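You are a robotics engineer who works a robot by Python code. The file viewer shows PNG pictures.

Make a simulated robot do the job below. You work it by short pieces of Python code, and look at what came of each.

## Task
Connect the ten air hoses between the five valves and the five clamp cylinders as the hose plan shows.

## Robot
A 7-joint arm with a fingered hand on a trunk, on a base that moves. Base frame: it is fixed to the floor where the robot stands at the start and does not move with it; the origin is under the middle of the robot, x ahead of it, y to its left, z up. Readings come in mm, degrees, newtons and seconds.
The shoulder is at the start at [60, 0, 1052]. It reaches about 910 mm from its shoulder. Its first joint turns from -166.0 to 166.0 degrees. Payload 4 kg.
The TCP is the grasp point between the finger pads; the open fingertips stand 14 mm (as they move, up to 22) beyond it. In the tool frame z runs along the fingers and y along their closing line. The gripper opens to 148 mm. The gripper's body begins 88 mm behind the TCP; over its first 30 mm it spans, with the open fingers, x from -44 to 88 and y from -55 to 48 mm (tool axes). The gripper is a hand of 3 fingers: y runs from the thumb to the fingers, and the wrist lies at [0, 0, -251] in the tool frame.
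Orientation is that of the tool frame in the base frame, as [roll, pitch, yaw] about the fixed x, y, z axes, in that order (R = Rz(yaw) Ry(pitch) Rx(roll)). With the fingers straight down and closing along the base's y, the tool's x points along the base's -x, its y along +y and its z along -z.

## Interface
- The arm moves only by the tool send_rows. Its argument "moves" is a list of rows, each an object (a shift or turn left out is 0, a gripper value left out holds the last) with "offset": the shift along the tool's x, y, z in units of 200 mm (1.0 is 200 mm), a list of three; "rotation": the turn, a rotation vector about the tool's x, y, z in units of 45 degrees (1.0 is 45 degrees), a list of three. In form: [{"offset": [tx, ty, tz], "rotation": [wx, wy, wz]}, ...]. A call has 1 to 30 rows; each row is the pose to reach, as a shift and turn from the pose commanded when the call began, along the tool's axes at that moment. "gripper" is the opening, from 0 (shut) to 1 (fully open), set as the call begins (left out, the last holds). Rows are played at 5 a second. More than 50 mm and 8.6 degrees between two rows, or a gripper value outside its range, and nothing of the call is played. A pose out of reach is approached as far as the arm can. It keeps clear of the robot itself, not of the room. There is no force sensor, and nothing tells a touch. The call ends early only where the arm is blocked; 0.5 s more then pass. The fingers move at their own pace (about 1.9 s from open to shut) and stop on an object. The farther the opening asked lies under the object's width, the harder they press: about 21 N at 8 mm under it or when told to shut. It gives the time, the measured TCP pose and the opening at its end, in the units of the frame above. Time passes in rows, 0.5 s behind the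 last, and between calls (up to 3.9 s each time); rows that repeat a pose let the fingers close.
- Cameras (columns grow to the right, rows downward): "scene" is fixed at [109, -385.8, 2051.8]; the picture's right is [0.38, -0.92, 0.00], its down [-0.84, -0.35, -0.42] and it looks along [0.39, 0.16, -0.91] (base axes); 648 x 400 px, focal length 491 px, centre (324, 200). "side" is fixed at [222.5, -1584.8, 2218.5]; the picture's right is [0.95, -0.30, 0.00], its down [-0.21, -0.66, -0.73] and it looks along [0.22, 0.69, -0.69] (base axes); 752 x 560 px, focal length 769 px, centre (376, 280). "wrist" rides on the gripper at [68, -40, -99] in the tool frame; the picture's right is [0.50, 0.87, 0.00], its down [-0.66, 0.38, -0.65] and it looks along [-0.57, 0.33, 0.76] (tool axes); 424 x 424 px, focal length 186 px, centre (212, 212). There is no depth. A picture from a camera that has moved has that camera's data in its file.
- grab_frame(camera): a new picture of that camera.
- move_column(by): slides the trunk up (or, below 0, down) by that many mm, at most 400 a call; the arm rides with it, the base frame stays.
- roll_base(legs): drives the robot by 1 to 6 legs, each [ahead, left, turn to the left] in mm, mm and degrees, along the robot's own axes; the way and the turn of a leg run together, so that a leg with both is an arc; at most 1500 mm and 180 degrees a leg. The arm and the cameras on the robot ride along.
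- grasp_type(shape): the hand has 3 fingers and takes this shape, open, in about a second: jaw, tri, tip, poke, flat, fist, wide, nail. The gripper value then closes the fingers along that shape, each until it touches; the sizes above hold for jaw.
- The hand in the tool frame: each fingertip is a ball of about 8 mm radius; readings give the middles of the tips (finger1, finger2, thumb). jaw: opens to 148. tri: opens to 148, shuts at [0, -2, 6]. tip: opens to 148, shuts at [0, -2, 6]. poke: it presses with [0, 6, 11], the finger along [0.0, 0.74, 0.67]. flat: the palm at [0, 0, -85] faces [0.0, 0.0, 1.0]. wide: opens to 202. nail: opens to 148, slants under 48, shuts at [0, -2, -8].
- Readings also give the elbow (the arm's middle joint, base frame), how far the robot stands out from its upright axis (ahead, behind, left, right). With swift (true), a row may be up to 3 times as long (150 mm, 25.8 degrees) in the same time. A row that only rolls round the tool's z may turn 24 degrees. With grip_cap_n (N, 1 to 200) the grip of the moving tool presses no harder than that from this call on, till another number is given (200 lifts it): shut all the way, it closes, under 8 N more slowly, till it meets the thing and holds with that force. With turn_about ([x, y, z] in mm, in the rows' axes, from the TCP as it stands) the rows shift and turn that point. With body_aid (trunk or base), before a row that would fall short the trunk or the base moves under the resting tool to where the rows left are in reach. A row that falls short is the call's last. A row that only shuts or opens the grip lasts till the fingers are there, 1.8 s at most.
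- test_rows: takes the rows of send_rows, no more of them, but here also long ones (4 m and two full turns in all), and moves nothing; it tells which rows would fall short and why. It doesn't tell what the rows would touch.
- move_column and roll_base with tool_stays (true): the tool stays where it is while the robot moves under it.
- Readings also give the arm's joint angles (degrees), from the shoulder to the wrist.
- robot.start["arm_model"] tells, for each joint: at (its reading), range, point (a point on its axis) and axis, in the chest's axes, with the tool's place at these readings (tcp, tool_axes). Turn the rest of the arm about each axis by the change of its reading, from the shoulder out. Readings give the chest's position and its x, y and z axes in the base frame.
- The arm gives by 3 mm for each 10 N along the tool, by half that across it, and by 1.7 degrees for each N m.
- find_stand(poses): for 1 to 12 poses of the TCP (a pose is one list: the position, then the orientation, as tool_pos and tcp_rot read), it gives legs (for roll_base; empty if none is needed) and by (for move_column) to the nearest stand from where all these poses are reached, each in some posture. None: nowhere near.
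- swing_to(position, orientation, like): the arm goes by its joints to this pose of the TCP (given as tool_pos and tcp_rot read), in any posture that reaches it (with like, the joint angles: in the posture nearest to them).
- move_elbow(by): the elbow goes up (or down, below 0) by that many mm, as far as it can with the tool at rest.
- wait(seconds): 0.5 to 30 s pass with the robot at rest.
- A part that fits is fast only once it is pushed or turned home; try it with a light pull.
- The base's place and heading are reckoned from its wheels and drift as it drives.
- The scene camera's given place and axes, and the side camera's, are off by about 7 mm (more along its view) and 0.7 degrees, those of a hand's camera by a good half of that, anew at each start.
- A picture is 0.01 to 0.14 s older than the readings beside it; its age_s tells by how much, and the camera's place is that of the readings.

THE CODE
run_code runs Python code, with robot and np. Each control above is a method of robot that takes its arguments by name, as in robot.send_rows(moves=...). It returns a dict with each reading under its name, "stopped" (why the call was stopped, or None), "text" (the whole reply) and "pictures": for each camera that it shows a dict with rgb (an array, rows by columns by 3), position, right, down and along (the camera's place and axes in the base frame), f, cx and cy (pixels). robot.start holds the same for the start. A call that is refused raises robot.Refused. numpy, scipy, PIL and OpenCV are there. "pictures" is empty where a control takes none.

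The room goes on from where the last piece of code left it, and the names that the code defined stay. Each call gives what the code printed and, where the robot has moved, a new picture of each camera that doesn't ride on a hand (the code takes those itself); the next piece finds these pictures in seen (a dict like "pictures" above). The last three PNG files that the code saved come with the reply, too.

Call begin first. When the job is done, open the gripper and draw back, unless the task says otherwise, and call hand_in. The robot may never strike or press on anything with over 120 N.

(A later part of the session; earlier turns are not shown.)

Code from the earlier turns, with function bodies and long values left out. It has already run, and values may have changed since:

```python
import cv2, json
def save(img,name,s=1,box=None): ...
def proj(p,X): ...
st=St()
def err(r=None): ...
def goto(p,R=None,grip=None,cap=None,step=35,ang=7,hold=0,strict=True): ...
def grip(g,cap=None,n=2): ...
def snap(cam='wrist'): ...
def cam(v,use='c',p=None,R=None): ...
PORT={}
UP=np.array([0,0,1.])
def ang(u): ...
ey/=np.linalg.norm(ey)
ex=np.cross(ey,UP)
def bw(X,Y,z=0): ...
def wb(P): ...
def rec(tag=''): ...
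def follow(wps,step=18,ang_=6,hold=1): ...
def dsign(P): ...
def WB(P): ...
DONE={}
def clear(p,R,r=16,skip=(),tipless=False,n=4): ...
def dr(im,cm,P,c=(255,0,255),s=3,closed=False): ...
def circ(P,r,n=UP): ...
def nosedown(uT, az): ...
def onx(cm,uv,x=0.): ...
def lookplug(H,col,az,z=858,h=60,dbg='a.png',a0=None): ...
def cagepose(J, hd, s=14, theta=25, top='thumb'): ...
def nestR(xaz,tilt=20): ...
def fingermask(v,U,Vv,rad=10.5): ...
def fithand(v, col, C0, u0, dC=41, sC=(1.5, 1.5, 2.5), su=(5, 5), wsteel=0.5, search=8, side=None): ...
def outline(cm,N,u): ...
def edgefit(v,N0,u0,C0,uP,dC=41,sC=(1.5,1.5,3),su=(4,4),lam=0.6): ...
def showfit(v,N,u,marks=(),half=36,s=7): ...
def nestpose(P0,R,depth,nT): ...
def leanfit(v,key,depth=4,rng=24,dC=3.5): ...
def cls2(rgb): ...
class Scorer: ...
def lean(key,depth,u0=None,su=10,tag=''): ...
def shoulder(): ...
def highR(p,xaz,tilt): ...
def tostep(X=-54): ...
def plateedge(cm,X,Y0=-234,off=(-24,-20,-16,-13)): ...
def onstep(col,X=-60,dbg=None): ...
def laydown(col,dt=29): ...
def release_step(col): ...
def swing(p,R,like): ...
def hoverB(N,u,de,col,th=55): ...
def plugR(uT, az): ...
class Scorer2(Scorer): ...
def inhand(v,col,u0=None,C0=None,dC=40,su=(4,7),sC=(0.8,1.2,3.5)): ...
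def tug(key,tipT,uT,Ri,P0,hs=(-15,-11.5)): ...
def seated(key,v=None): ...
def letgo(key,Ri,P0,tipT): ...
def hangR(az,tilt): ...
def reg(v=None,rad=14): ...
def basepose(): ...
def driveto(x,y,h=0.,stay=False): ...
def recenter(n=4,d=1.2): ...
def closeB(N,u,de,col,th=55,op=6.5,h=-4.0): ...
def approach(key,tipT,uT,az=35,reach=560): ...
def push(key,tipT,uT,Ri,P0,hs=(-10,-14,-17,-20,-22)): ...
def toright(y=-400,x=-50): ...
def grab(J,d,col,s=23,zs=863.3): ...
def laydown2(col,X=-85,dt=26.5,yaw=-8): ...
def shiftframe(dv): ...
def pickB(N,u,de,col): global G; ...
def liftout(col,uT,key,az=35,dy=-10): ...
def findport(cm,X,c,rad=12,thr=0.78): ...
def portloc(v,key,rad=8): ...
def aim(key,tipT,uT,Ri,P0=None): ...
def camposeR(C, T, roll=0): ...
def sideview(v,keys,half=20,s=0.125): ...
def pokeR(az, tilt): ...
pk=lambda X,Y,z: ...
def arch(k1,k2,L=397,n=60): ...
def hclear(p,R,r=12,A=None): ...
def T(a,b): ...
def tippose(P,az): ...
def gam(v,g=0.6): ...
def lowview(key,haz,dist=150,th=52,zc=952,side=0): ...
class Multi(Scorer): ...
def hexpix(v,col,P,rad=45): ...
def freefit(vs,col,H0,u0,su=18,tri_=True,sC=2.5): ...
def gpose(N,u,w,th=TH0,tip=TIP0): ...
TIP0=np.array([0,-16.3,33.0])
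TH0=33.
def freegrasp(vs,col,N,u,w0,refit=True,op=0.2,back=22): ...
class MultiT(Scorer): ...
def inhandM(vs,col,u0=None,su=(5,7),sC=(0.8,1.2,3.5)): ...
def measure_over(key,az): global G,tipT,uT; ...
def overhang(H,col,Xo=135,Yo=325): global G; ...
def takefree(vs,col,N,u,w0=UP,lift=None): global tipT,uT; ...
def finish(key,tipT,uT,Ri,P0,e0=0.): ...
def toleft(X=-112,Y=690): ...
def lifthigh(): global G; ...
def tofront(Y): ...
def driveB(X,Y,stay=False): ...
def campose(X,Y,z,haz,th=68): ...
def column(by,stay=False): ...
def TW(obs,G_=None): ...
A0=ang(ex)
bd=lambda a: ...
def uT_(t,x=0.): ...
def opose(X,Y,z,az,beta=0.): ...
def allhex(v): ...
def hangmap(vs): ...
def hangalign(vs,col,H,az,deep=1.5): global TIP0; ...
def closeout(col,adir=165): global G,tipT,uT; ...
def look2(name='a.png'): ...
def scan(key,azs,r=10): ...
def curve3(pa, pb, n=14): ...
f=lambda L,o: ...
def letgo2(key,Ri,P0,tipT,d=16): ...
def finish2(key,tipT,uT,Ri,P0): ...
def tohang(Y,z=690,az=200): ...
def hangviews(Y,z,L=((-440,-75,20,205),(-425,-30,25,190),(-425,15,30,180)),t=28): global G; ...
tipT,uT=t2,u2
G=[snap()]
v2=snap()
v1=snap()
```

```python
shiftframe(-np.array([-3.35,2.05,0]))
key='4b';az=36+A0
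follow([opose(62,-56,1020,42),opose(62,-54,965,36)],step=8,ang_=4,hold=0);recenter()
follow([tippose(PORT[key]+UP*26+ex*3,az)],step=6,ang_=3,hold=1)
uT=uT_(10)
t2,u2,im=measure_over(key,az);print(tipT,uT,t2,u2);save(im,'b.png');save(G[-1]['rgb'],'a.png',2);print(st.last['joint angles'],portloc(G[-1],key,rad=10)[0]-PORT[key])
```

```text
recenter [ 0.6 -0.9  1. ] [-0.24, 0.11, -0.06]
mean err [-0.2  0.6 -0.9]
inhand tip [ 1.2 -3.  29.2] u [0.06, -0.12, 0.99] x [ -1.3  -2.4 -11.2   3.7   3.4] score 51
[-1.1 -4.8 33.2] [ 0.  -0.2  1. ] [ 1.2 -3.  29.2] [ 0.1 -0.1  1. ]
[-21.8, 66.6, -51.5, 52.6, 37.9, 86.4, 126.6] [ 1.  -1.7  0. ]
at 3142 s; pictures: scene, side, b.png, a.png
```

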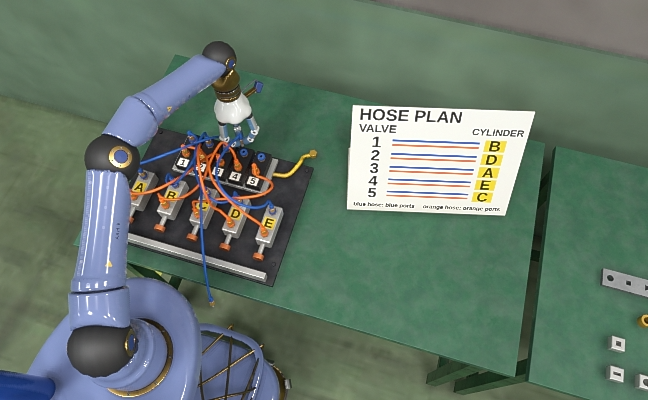

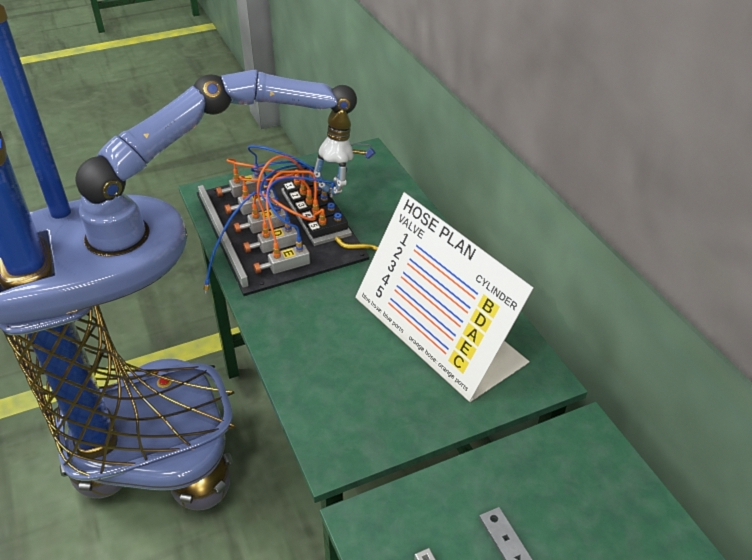

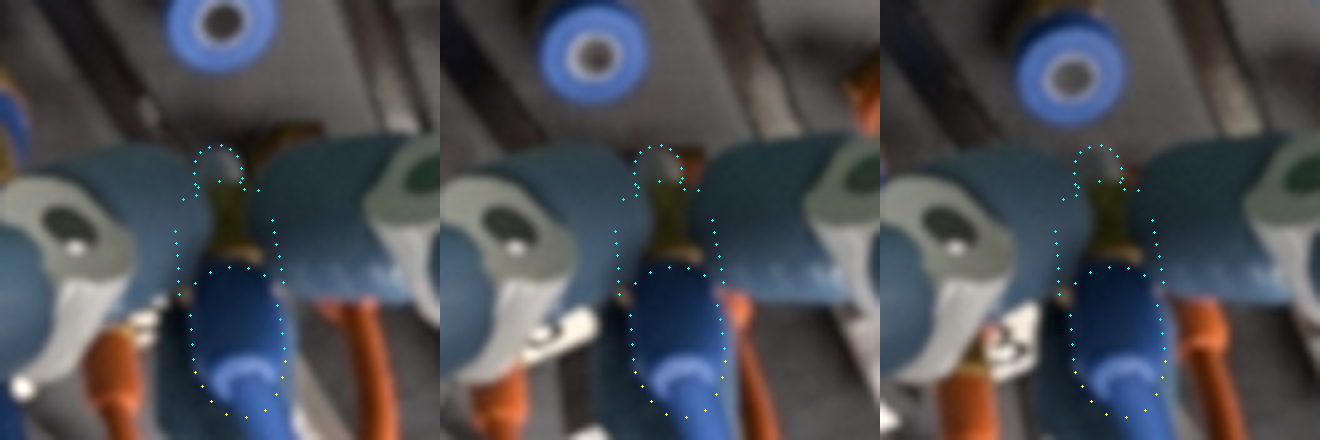

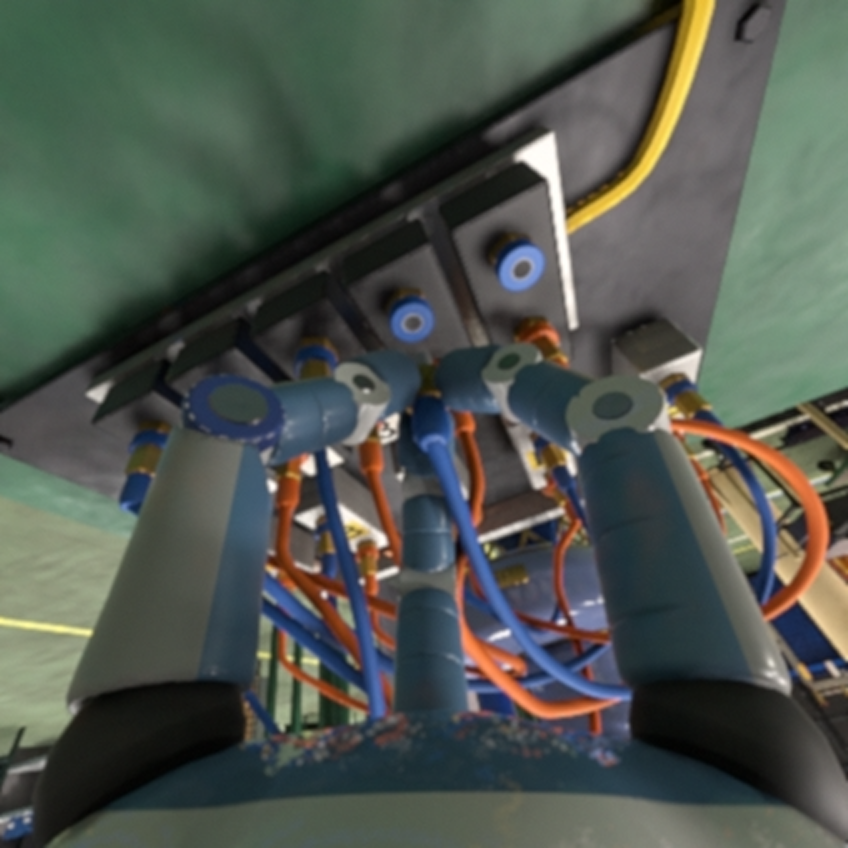

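```python
tipT=np.array([0.2,-2.5,30.6]);uT=np.array([0.01,-0.10,1.0]);uT/=np.linalg.norm(uT);Ri=plugR(uT,az);vs=[]
follow([(PORT[key]+UP*20-Ri@tipT,Ri)],step=5,ang_=3,hold=1)
for dv in (UP*14+ex*3,UP*12+ex*9+ey*1,UP*15+ex*14-ey*3,UP*11+ex*4-ey*3):
    goto(PORT[key]+dv-Ri@tipT,Ri,step=5,hold=2);vs.append(snap())
ims=[]
for u0,g_ in ((uT,0.7),(np.array([-0.04,-0.05,1.0]),0.7)):
    t2,u2,im=inhandM([gam(g,g_) for g in vs],'b',u0=u0/np.linalg.norm(u0),su=(5,5),sC=(1.0,1.5,6));ims.append(im)
save(np.vstack(ims),'c.png',1);print(st.last['fingertips'])
```

```text
inhand tip [-0.1 -2.2 29.9] u [0.03, -0.09, 1.0] x [ -1.3  -1.7 -10.8   1.1   0.5] score 34
inhand tip [ 0.5 -2.3 29. ] u [0.03, -0.08, 1.0] x [ -1.3  -1.6 -11.8   3.9  -1.8] score 33
[[10.2, 4.6, 3.1], [-9.7, 4.7, 2.9], [0.4, -10.9, 2.9]]
at 3146 s; pictures: scene, side, c.png
```

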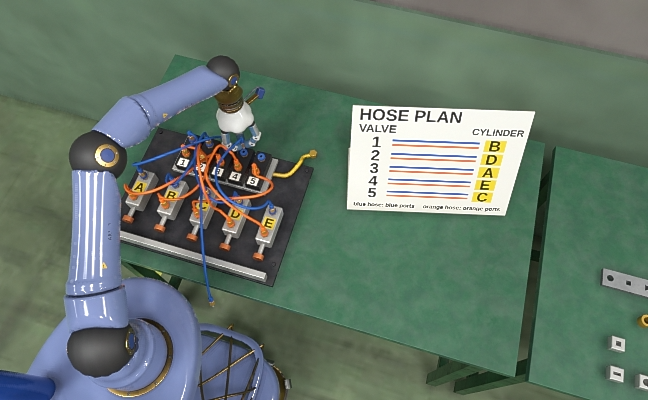

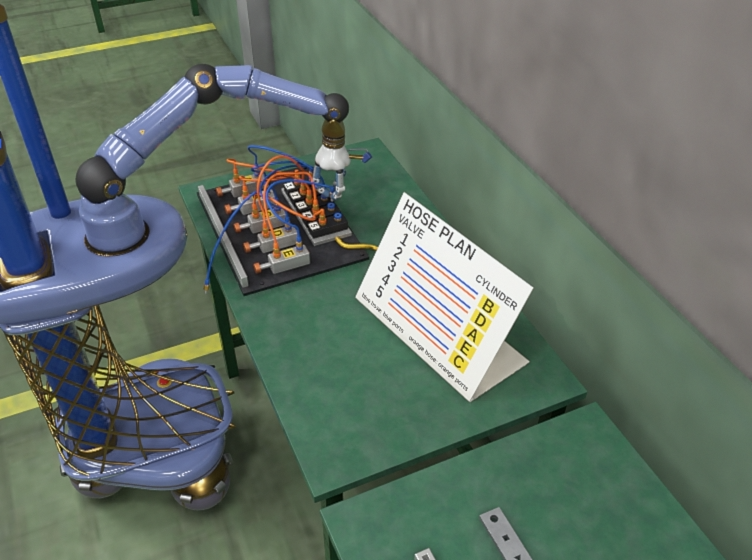

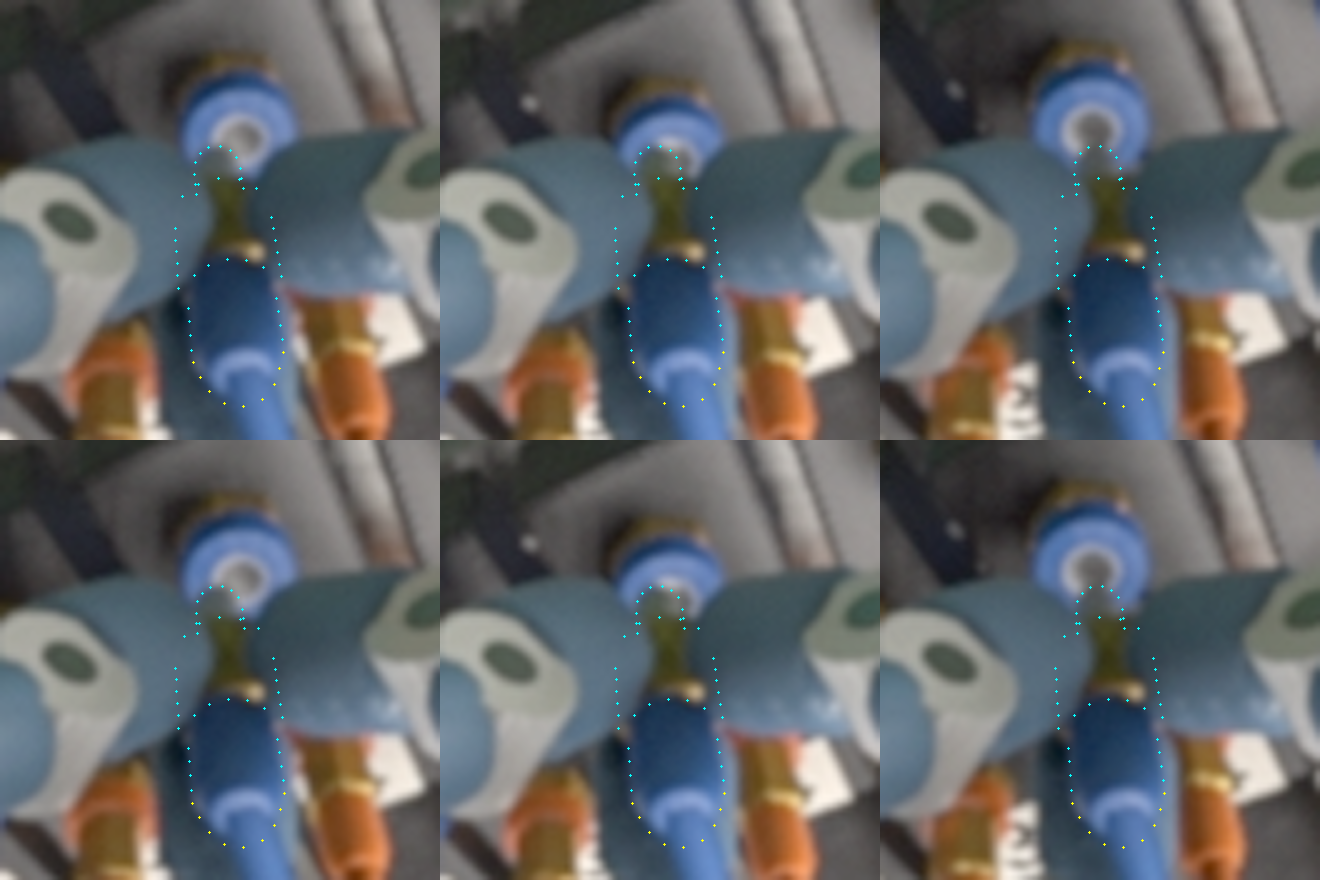

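```python
tipT=np.array([0.0,-2.2,29.8]);uT=np.array([0.02,-0.08,1.0]);uT/=np.linalg.norm(uT);Ri=plugR(uT,az);print(clear(PORT[key]-UP*15-Ri@tipT,Ri,10))
goto(PORT[key]+UP*24-Ri@tipT,Ri,step=5,hold=2);G=[snap()]
P0,ims=aim(key,tipT,uT,Ri);save(np.hstack(ims),'b.png');print(err(),st.last['joint angles'])
```

```text
[('p4b', -1.1), ('plug4o', 3.1), ('valves', 13.2), ('plug3o', 18.7)]
+3 gap 19.0 tips [[10.2, 4.6, 3.1], [-9.7, 4.7, 2.9], [0.4, -10.9, 2.9]] e [-0.6  1.2  0.3] tipz [946.3 947.  945.6]
-2 gap 19.0 tips [[10.2, 4.6, 3.1], [-9.7, 4.7, 2.9], [0.4, -10.9, 2.9]] e [0.2 1.6 0.6] tipz [941.6 942.3 940.9]
-6 gap 19.0 tips [[10.2, 4.6, 3.1], [-9.7, 4.7, 2.9], [0.4, -10.9, 2.9]] e [-0.1 -0.1  2. ] tipz [939.  939.7 938.3]
(array([-0.1, -0.1,  2. ]), array([ 0.3, -0.2, -0.2])) [-25.0, 62.1, -50.3, 68.7, 43.4, 72.4, 119.0]
at 3152 s; pictures: scene, side, b.png
```

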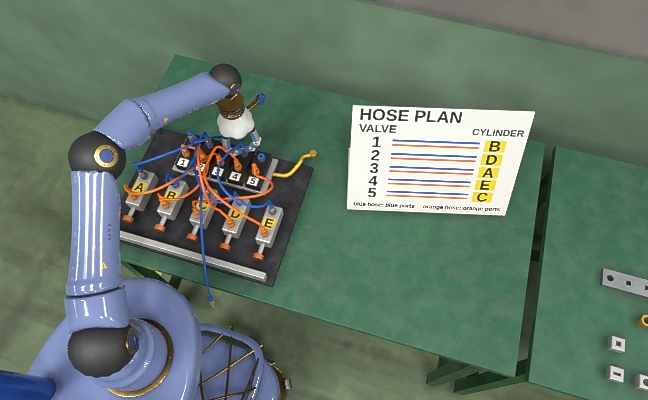

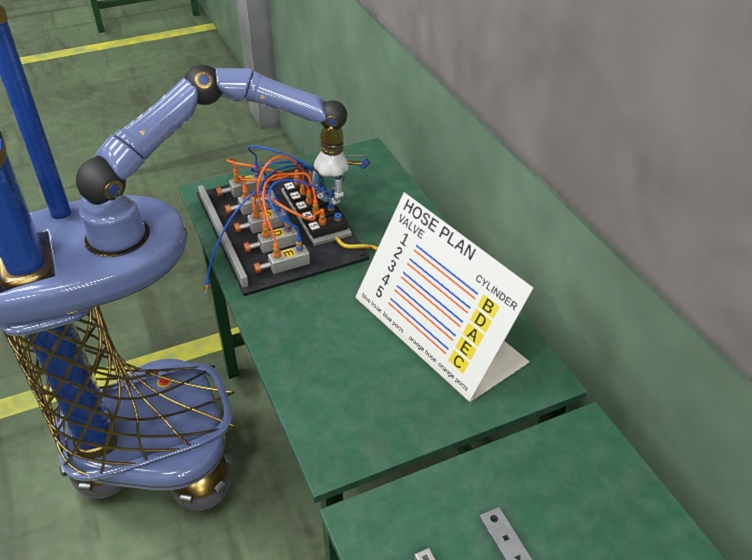

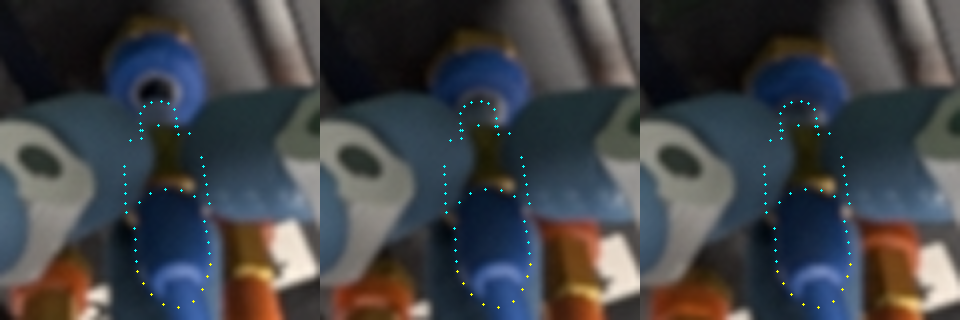

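```python
ims,D=push(key,tipT,uT,Ri,P0,hs=(-10,))
if D[-1][1]<4:
    i2,D=push(key,tipT,uT,Ri,P0,hs=(-14,-17,-20,-22,-24));ims+=i2
save(np.hstack([cv2.resize(i,(220,220)) for i in ims]),'a.png',1.0)
```

```text
cmd,lag,depth [(-10, np.float64(1.9), np.float64(8.1))] gap 19.0
cmd,lag,depth [(-14, np.float64(2.9), np.float64(11.1)), (-17, np.float64(4.1), np.float64(12.9)), (-20, np.float64(4.1), np.float64(15.9)), (-22, np.float64(6.1), np.float64(15.9)), (-24, np.float64(7.9), np.float64(16.1))] gap 19.2
at 3157 s; pictures: scene, side, a.png
```

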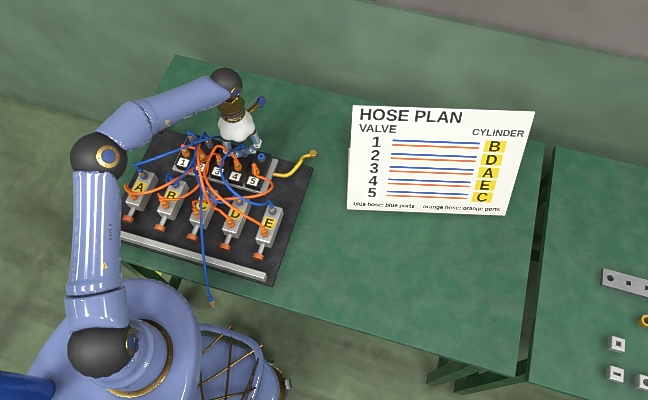

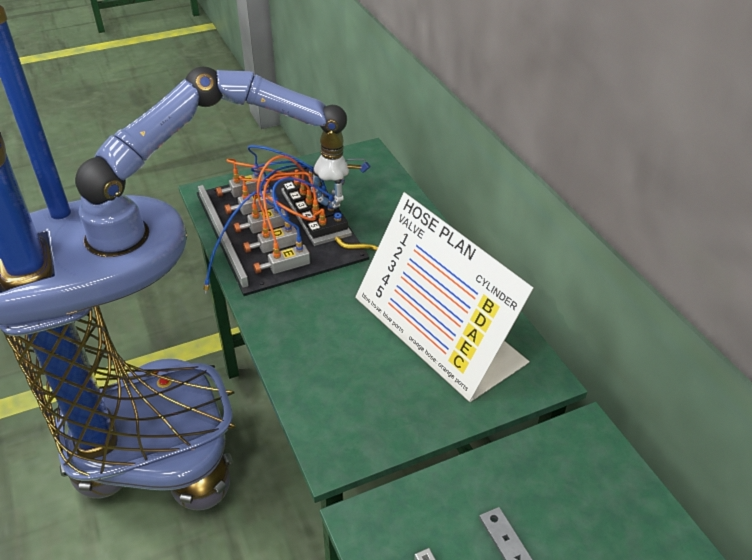

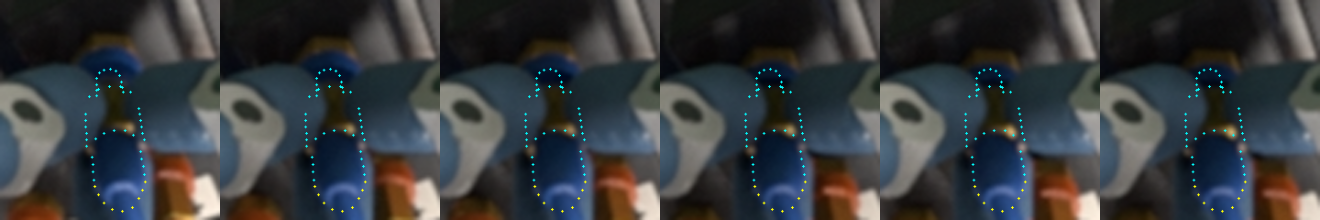

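```python
ims2=tug(key,tipT,uT,Ri,P0,hs=(-18,-14,-12))
if err()[0][2]<-2:
    goto(P0-UP*15.5-Ri@tipT,Ri,step=2,hold=0);grip(0.175,n=4)
    goto(st.p-Ri[:,2]*24-Ri[:,1]*2,Ri,step=6,hold=2);dp,im=seated(key);DONE[key]=1;v1=snap()
    goto(st.p-Ri[:,2]*25+ex*12,Ri,step=10,hold=1);v2=snap()
    save(np.hstack([v1['rgb'],v2['rgb']]),'c.png',1.6);save(im,'b.png')
```

```text
-18 gap 19.2 tips [[9.8, 5.2, 2.3], [-9.7, 4.7, 2.9], [0.4, -10.9, 2.9]] e [-0.4  0.5  2.5] tipz [928.3 928.2 926.8]
-14 gap 18.6 tips [[9.8, 5.2, 2.3], [-9.7, 4.7, 2.9], [0.4, -10.9, 2.9]] e [-0.6  0.5 -1.8] tipz [928.1 927.9 926.5]
-12 gap 18.1 tips [[9.8, 5.2, 2.3], [-9.7, 4.7, 2.9], [0.4, -10.9, 2.9]] e [ 1.  -0.8 -3.3] tipz [928.6 928.4 927. ]
seated depth 15.7 score 44 0
at 3165 s; pictures: scene, side, c.png, b.png
```

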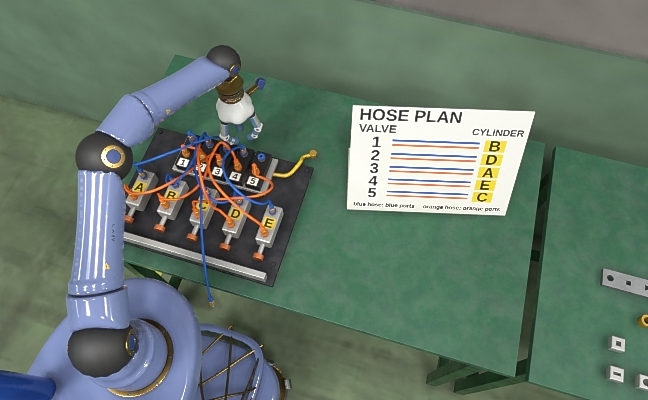

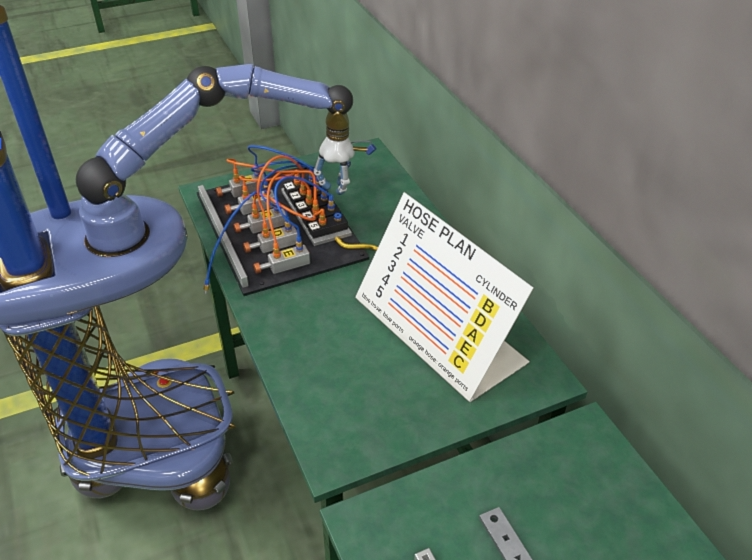

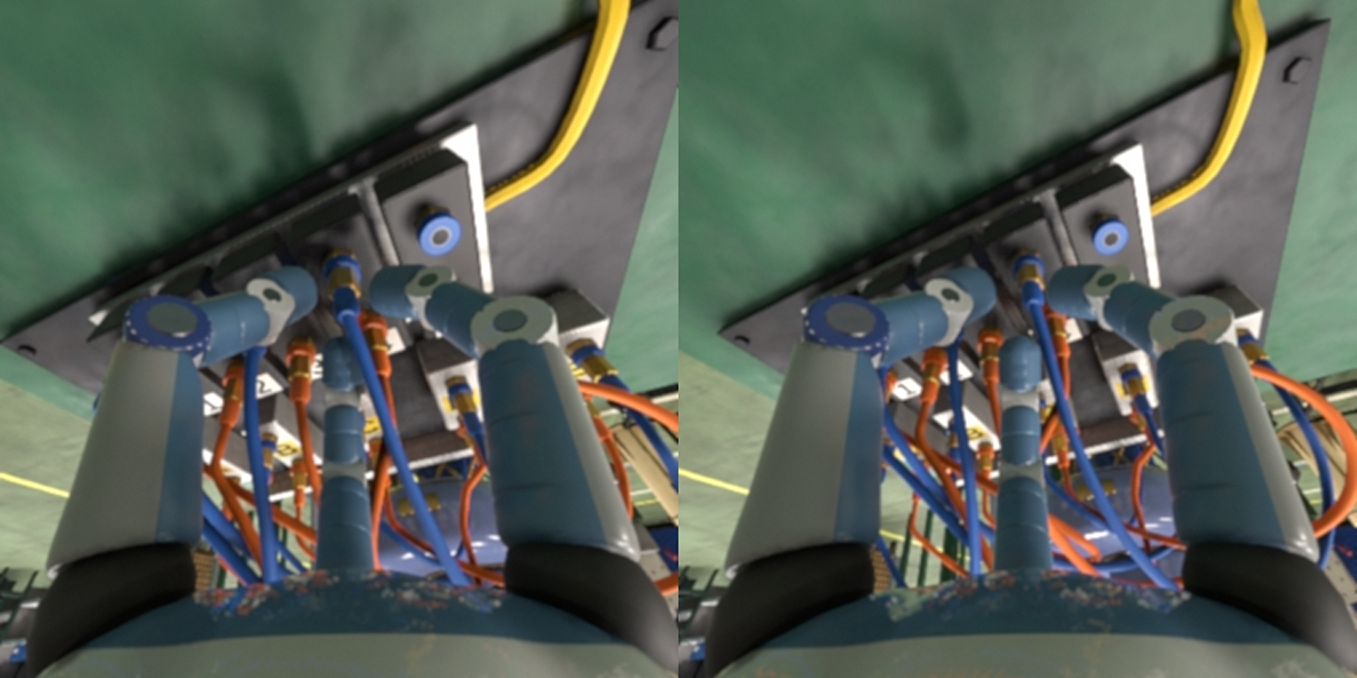

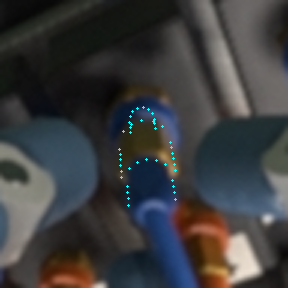

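```python
follow([(bw(80,-45,1030),hangR(az,3))],step=10,hold=1);v1=snap()
follow([(bw(65,-45,1110),hangR(az+15,2))],step=12,hold=1);v2=snap();print(err())
follow([(bw(-40,-50,1190),hangR(A0+80,8))],step=15,hold=0)
follow([(bw(-190,-90,1200),hangR(A0+150,5))],step=15,hold=2);v3=snap()
follow([(bw(-200,-130,1150),hangR(A0+200,5))],step=15,hold=2);v4=snap()
save(np.hstack([v1['rgb'],v2['rgb']]),'a.png',1.2);save(np.hstack([v3['rgb'],v4['rgb']]),'b.png',1.8)
```

```text
(array([ 0.4, -0.4,  1.4]), array([ 0.1,  0. , -0. ]))
at 3176 s; pictures: scene, side, a.png, b.png
```

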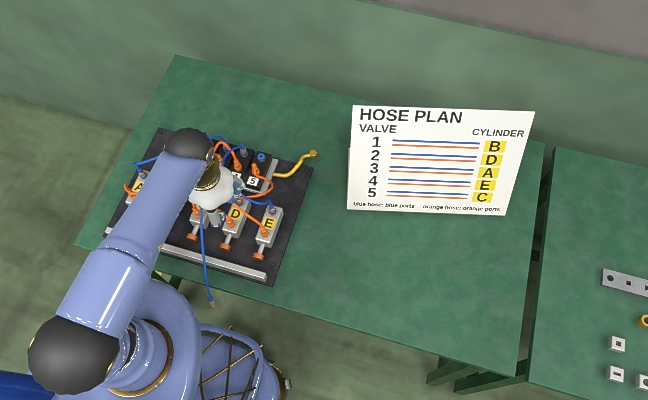

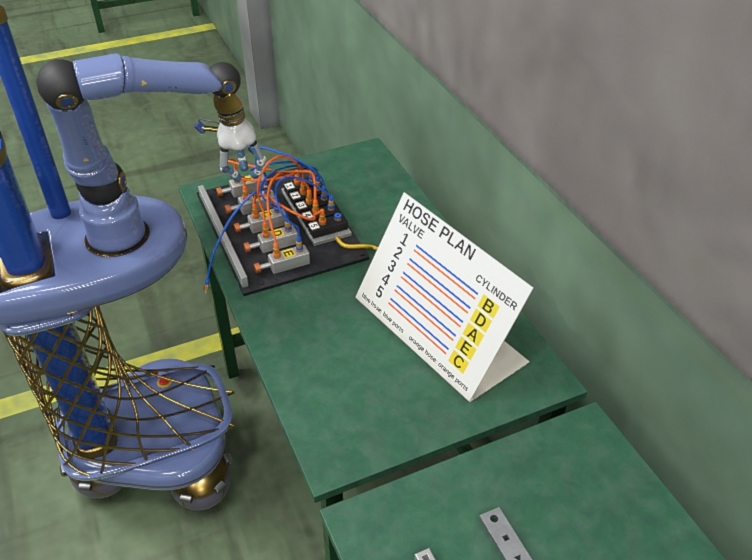

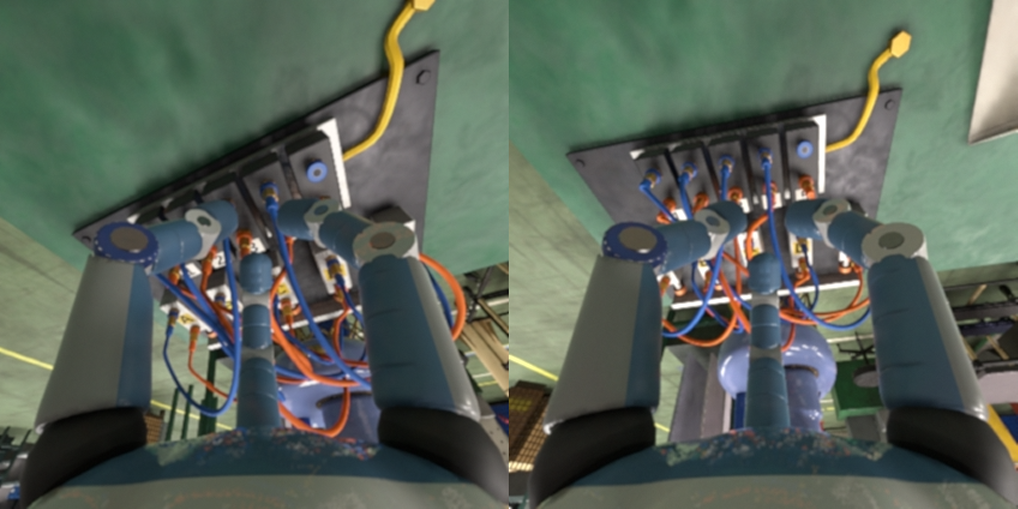

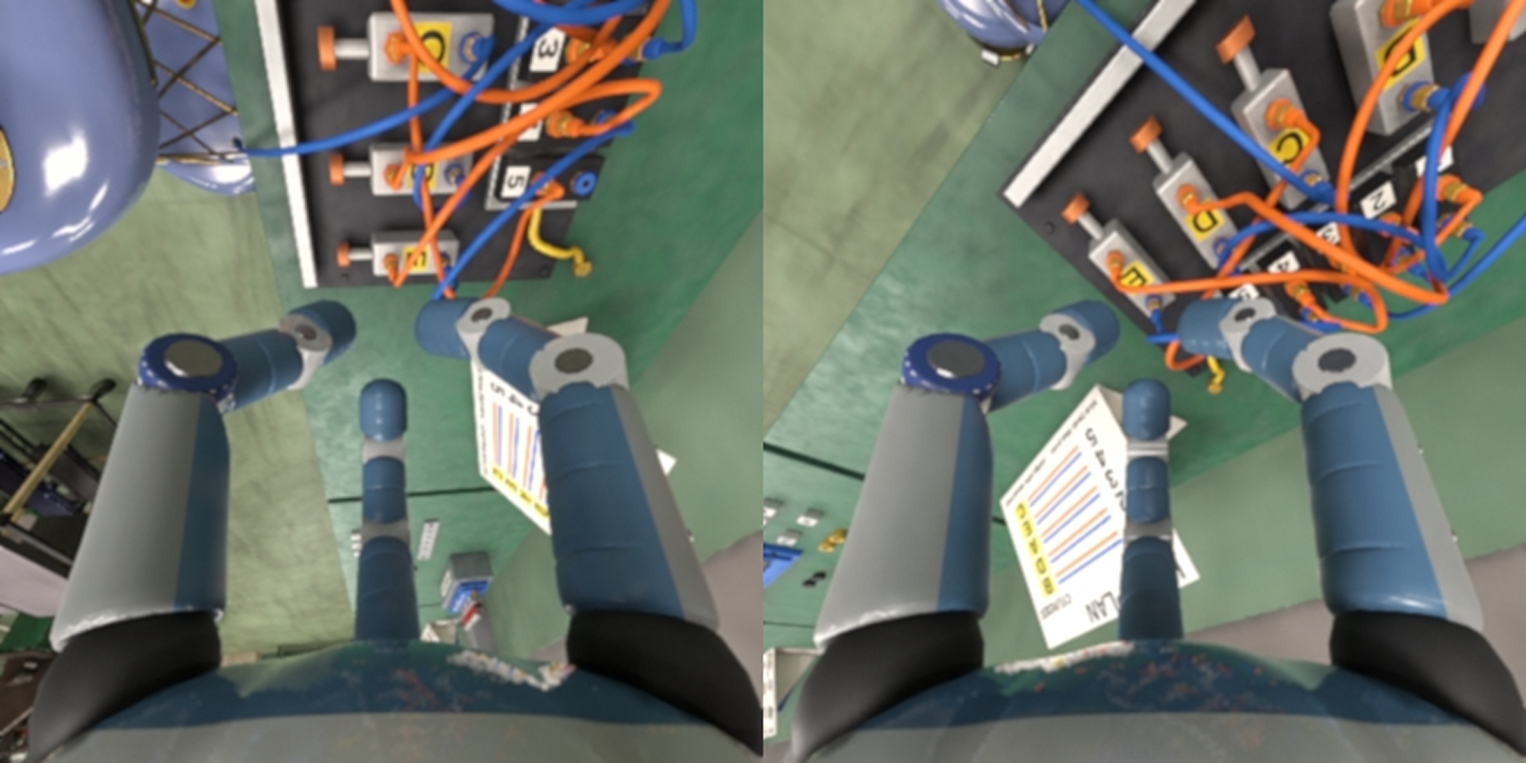

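```python
follow([(bw(-170,-90,1200),hangR(A0+190,10))],step=15,hold=0)
tohang(-80,780,az=190);hangviews(-86,775,L=((-415,40,15,185),(-412,-25,65,188),(-405,-62,50,195)))
Hs=[allhex(v) for v in G];print(Hs);hangmap(G)
```

```text
base [-426.3, -92.2, 6.1]
column [-280.0, 310.0] [-41.3, 15.5, -53.0, 116.6, 37.1, 35.0, -46.6] [-479.6  -97.4  782.8]
recenter [-1.  -1.3 -1.9] [-0.06, -0.05, 0.0]
v gap 29.2 tips [[19.6, 12.2, 5.6], [-18.2, 10.4, 6.5], [0.4, -23.2, 6.5]] e [-1.   0.1 -2.2] tipz [788.5 787.  771.2]
v gap 29.2 tips [[19.6, 12.2, 5.6], [-18.2, 10.4, 6.5], [0.4, -23.2, 6.5]] e [-0.4  0.4  1. ] tipz [841.8 840.2 824.3]
v gap 29.2 tips [[19.6, 12.2, 5.6], [-18.2, 10.4, 6.5], [0.4, -23.2, 6.5]] e [ 0.8  0.7 -1.3] tipz [824.5 822.8 807.1]
[-22.9, 24.5, -45.7, 96.5, 44.3, 49.1, -57.7]
[[(array([246.5, 222.5]), 'b', 257)], [(array([257.9, 147.5]), 'b', 274), (array([393. , 236.4]), 'o', 32), (array([404.1, 244.8]), 'o', 86), (array([379.6, 263.1]), 'o', 160)], [(array([288.7, 134.6]), 'b', 377), (array([403.4, 257.1]), 'o', 99), (array([382.3, 259.4]), 'o', 67), (array([394.5, 272.8]), 'o', 184)]]
('b', [-333.0, -78.0, 777.0], 0.8, (0, 2))
('b', [-333.0, -78.0, 776.0], 0.6, (1, 2))
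('b', [-336.0, -77.0, 778.0], 1.2, (0, 1))
at 3194 s; pictures: scene, side, a.png
```

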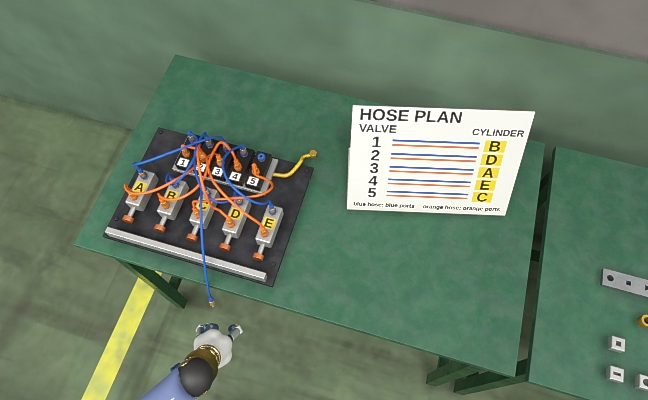

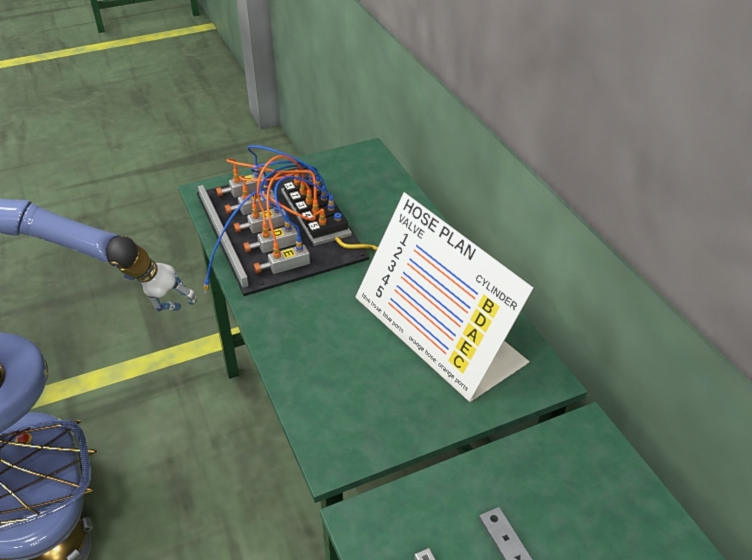

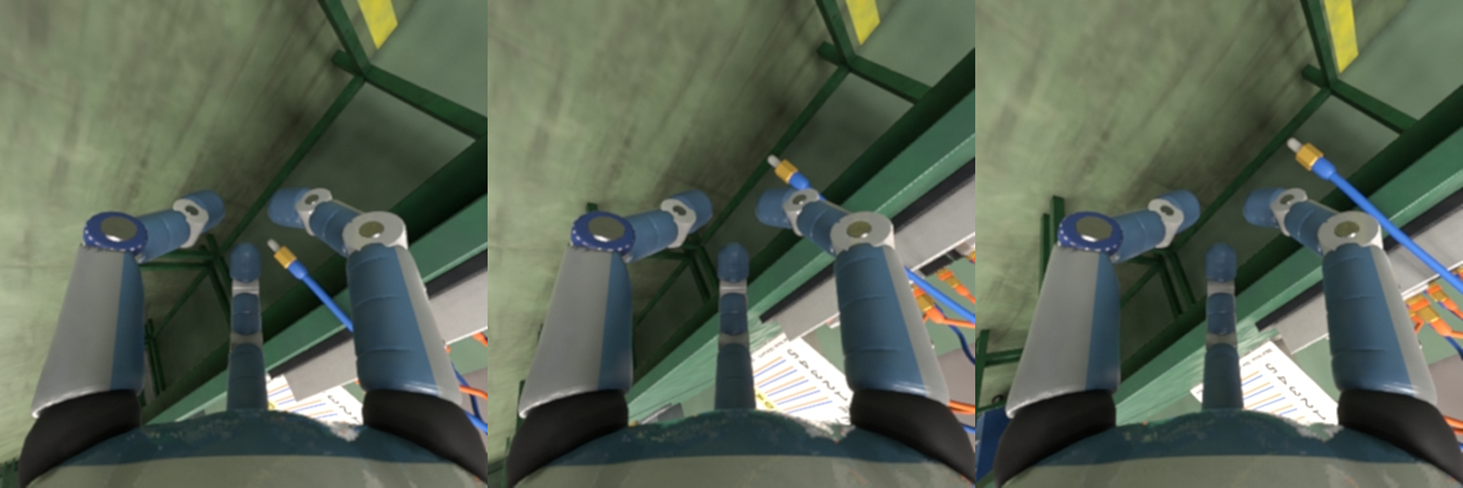

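```python
VS=G[:3];N,u,im=freefit(VS,'b',bw(-333.5,-78,777),-UP,su=12,tri_=False,sC=3);save(im,'b.png')
for th in (33,40):
  for a in (170,180,190):
    pg,Rg,w=gpose(N,u,bd(a),th,TIP0-3*uT_(TH0));print(th,a,wb(pg),clear(pg,Rg,22,n=1),clear(pg,Rg,10,n=1))
```

```text
free tip [-339.   -79.4  755.8] az -159.5 dip 70.6 x [ 1.9  0.7  0.5 18.2 -7.2] score 245
33 170 [-332.2  -75.8  788.8] [('bench', -11.0)] [('bench', -11.0)]
33 180 [-332.2  -76.6  788.9] [('bench', -6.0)] [('bench', -3.4)]
33 190 [-332.2  -77.4  788.9] [('bench', -11.0)] [('bench', -11.0)]
40 170 [-336.2  -75.   789.3] [('bench', -4.9)] [('bench', -1.6)]
40 180 [-336.3  -76.5  789.4] [('bench', 3.7)] [('bench', 6.2)]
40 190 [-336.2  -78.1  789.5] [('bench', -5.0)] [('bench', -1.7)]
at 3194 s; pictures: b.png
```

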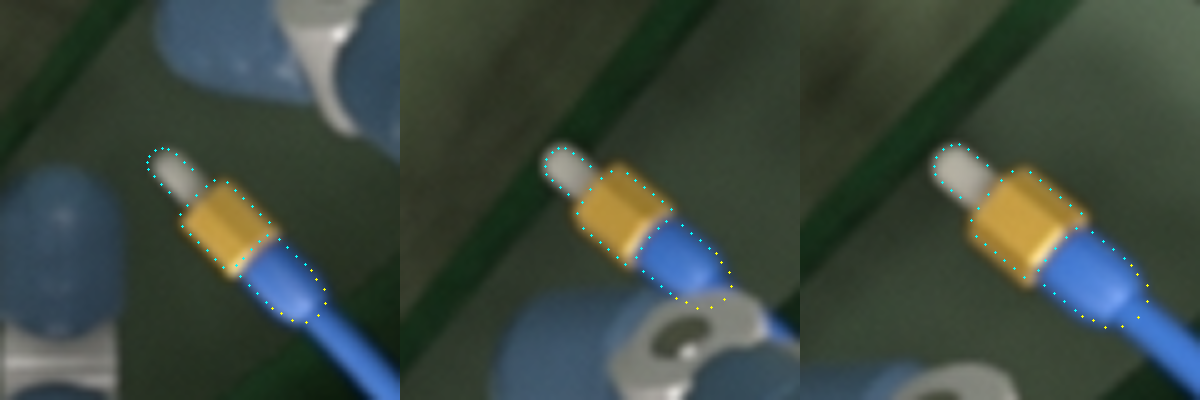

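```python
ims=[]
for v in VS:
    im=cv2.resize(v['rgb'],None,fx=2,fy=2,interpolation=cv2.INTER_CUBIC)
    for z,c in ((851,(255,0,0)),(821,(255,255,0))):
        for Y in range(-300,60,12):
            q=proj(cam(v),bw(-309.5,Y,z))*2+0.5
            if np.all(np.abs(q)<2000): cv2.circle(im,(int(q[0]),int(q[1])),2,c,-1)
    ims.append(im[250:750,350:])
save(np.hstack(ims),'a.png',1)
C=TIP0-35*uT_(TH0)
for th in (40,44,48):
    tip=C+33*uT_(th);pg,Rg,w=gpose(N,u,bd(180),th,tip);print(th,tip,wb(pg),clear(pg,Rg,22,n=1),clear(pg,Rg,10,n=1))
```

```text
40 [  0.  -18.4  28.9] [-332.2  -76.5  789.4] [('bench', -0.4)] [('bench', 2.1)]
44 [  0.  -20.2  27.4] [-332.4  -76.6  789.1] [('bench', 1.4)] [('bench', 5.5)]
48 [  0.  -21.8  25.7] [-332.5  -76.6  788.8] [('bench', 1.5)] [('bench', 6.7)]
at 3194 s; pictures: a.png
```

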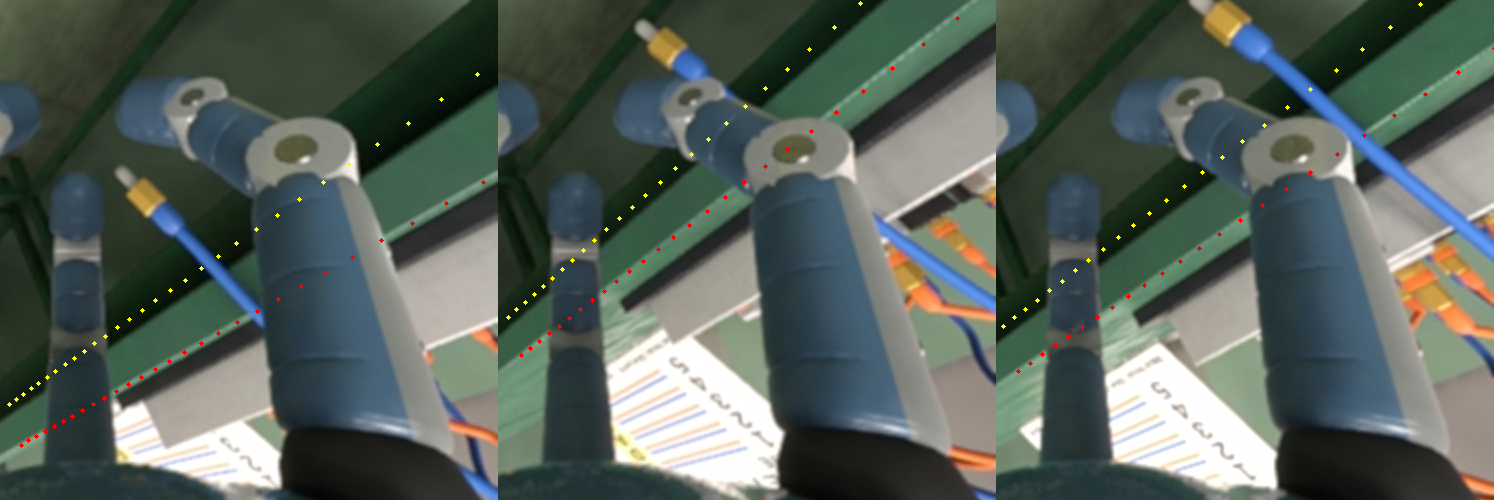

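```python
th=44;tipG=C+33*uT_(th)+np.array([0,1.0,0]);G=[]
pg,Rg,w=gpose(N,u,bd(180),th,tipG)
goto(pg+w*55,Rg,grip=0.175,step=12,hold=0);recenter()
goto(pg+w*20,Rg,step=6,hold=2);rec('near')
N,u,im=freefit(VS+[G[-1]],'b',N-u*23,u,su=4,tri_=False,sC=1.5)
pg,Rg,w=gpose(N,u,bd(180),th,tipG);print(wb(pg),clear(pg,Rg,19,n=1),ang(w)-A0)
goto(pg+w*7,Rg,step=3,hold=2);rec('7')
goto(pg+w*1,Rg,step=2,hold=2);rec('at');u0=Rg.T@u
S_=Scorer2(G[-1],'b');Nt,ut,x,s_=S_.fit(tipG-u0*23,u0,23,(1.5,1.5,1.0),(4,4));print('at',Nt,ut.round(2).tolist(),x,round(s_),'want',tipG,err())
save(S_.show(tipG,u0,40,5),'c.png',1.1);save(np.hstack([g['rgb'] for g in G[-2:]]),'a.png',1.6)
```

```text
recenter [ 0.2  0.  -0.7] [-0.03, -0.05, 0.1]
near gap 24.5 tips [[17.5, 10.1, 5.8], [-17.8, 9.5, 6.2], [-0.5, -21.2, 6.9]] e [ 0.3  0.9 -0.9] tipz [791.8 794.2 779. ]
free tip [-339.   -79.3  756. ] az -159.4 dip 72.3 x [-0.6 -0.1  0.4 -1.6  0.5] score 304
[-334.2  -76.7  789. ] [('bench', 4.5)] -181.36954298401972
7 gap 24.5 tips [[17.5, 10.1, 5.8], [-17.8, 9.5, 6.2], [-0.5, -21.2, 6.9]] e [-0.3 -0.1 -0.3] tipz [788.8 790.9 775.2]
at gap 24.5 tips [[17.5, 10.1, 5.8], [-17.8, 9.5, 6.2], [-0.5, -21.2, 6.9]] e [-1.2  0.6 -0.2] tipz [787.1 789.2 773.5]
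at [  0.9 -18.7  28. ] [-0.01, -0.67, 0.74] [ 1.2 -0.   0.1 -0.7  1.7] 63 want [  0.  -19.2  27.4] (array([-1.2,  0.6, -0.2]), array([ 0.,  0., -0.]))
at 3203 s; pictures: scene, side, c.png, a.png
```

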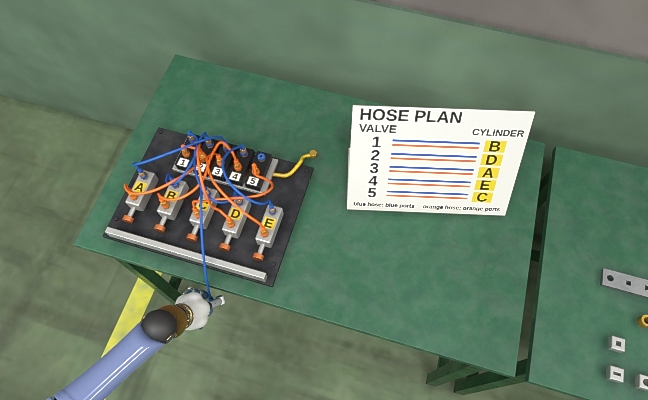

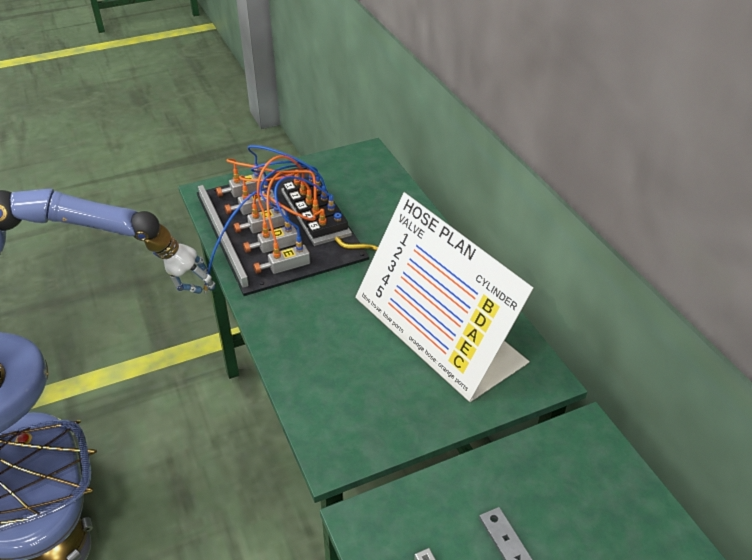

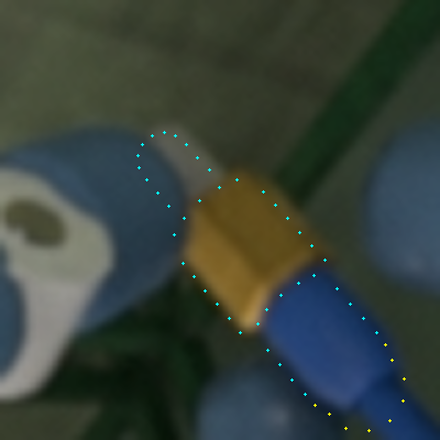

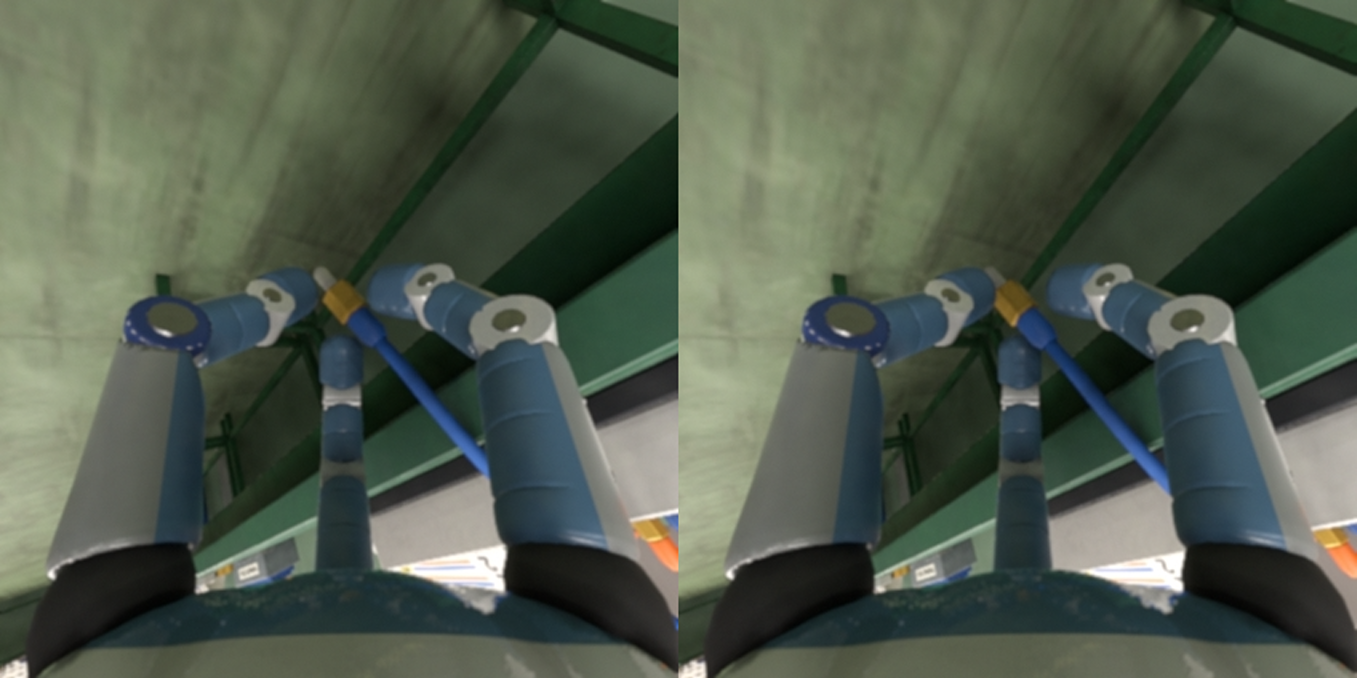

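```python
grip(6.5/148,cap=21,n=6);G=[];rec('shut');Rg=st.R.copy()
follow([(st.p+bd(180)*25+UP*12,Rg),(st.p+bd(180)*42+UP*50,Rg)],step=6,hold=2);rec('out')
tipT,uT,im=inhandM([gam(g,0.8) for g in G],'b',u0=uT_(26));save(im,'b.png');save(np.hstack([g['rgb'] for g in G]),'a.png',1.6);print(wb(st.p))
```

```text
shut gap 13.6 tips [[11.2, 5.3, 5.2], [-10.3, 4.1, 4.1], [-0.4, -8.7, 3.3]] e [-1.2  0.6 -0.3] tipz [785.9 788.  782.2]
out gap 12.4 tips [[11.2, 5.3, 5.2], [-9.7, 5.4, 4.6], [0.5, -9.1, 4.3]] e [-1.7 -0.4 -0. ] tipz [836.2 838.4 831.3]
inhand tip [  1.4 -14.7  34.4] u [0.01, -0.51, 0.86] x [ 0.2  0.6 -1.9  0.8 -4.8] score 40
[-377.2  -76.7  839.3]
at 3208 s; pictures: scene, side, b.png, a.png
```

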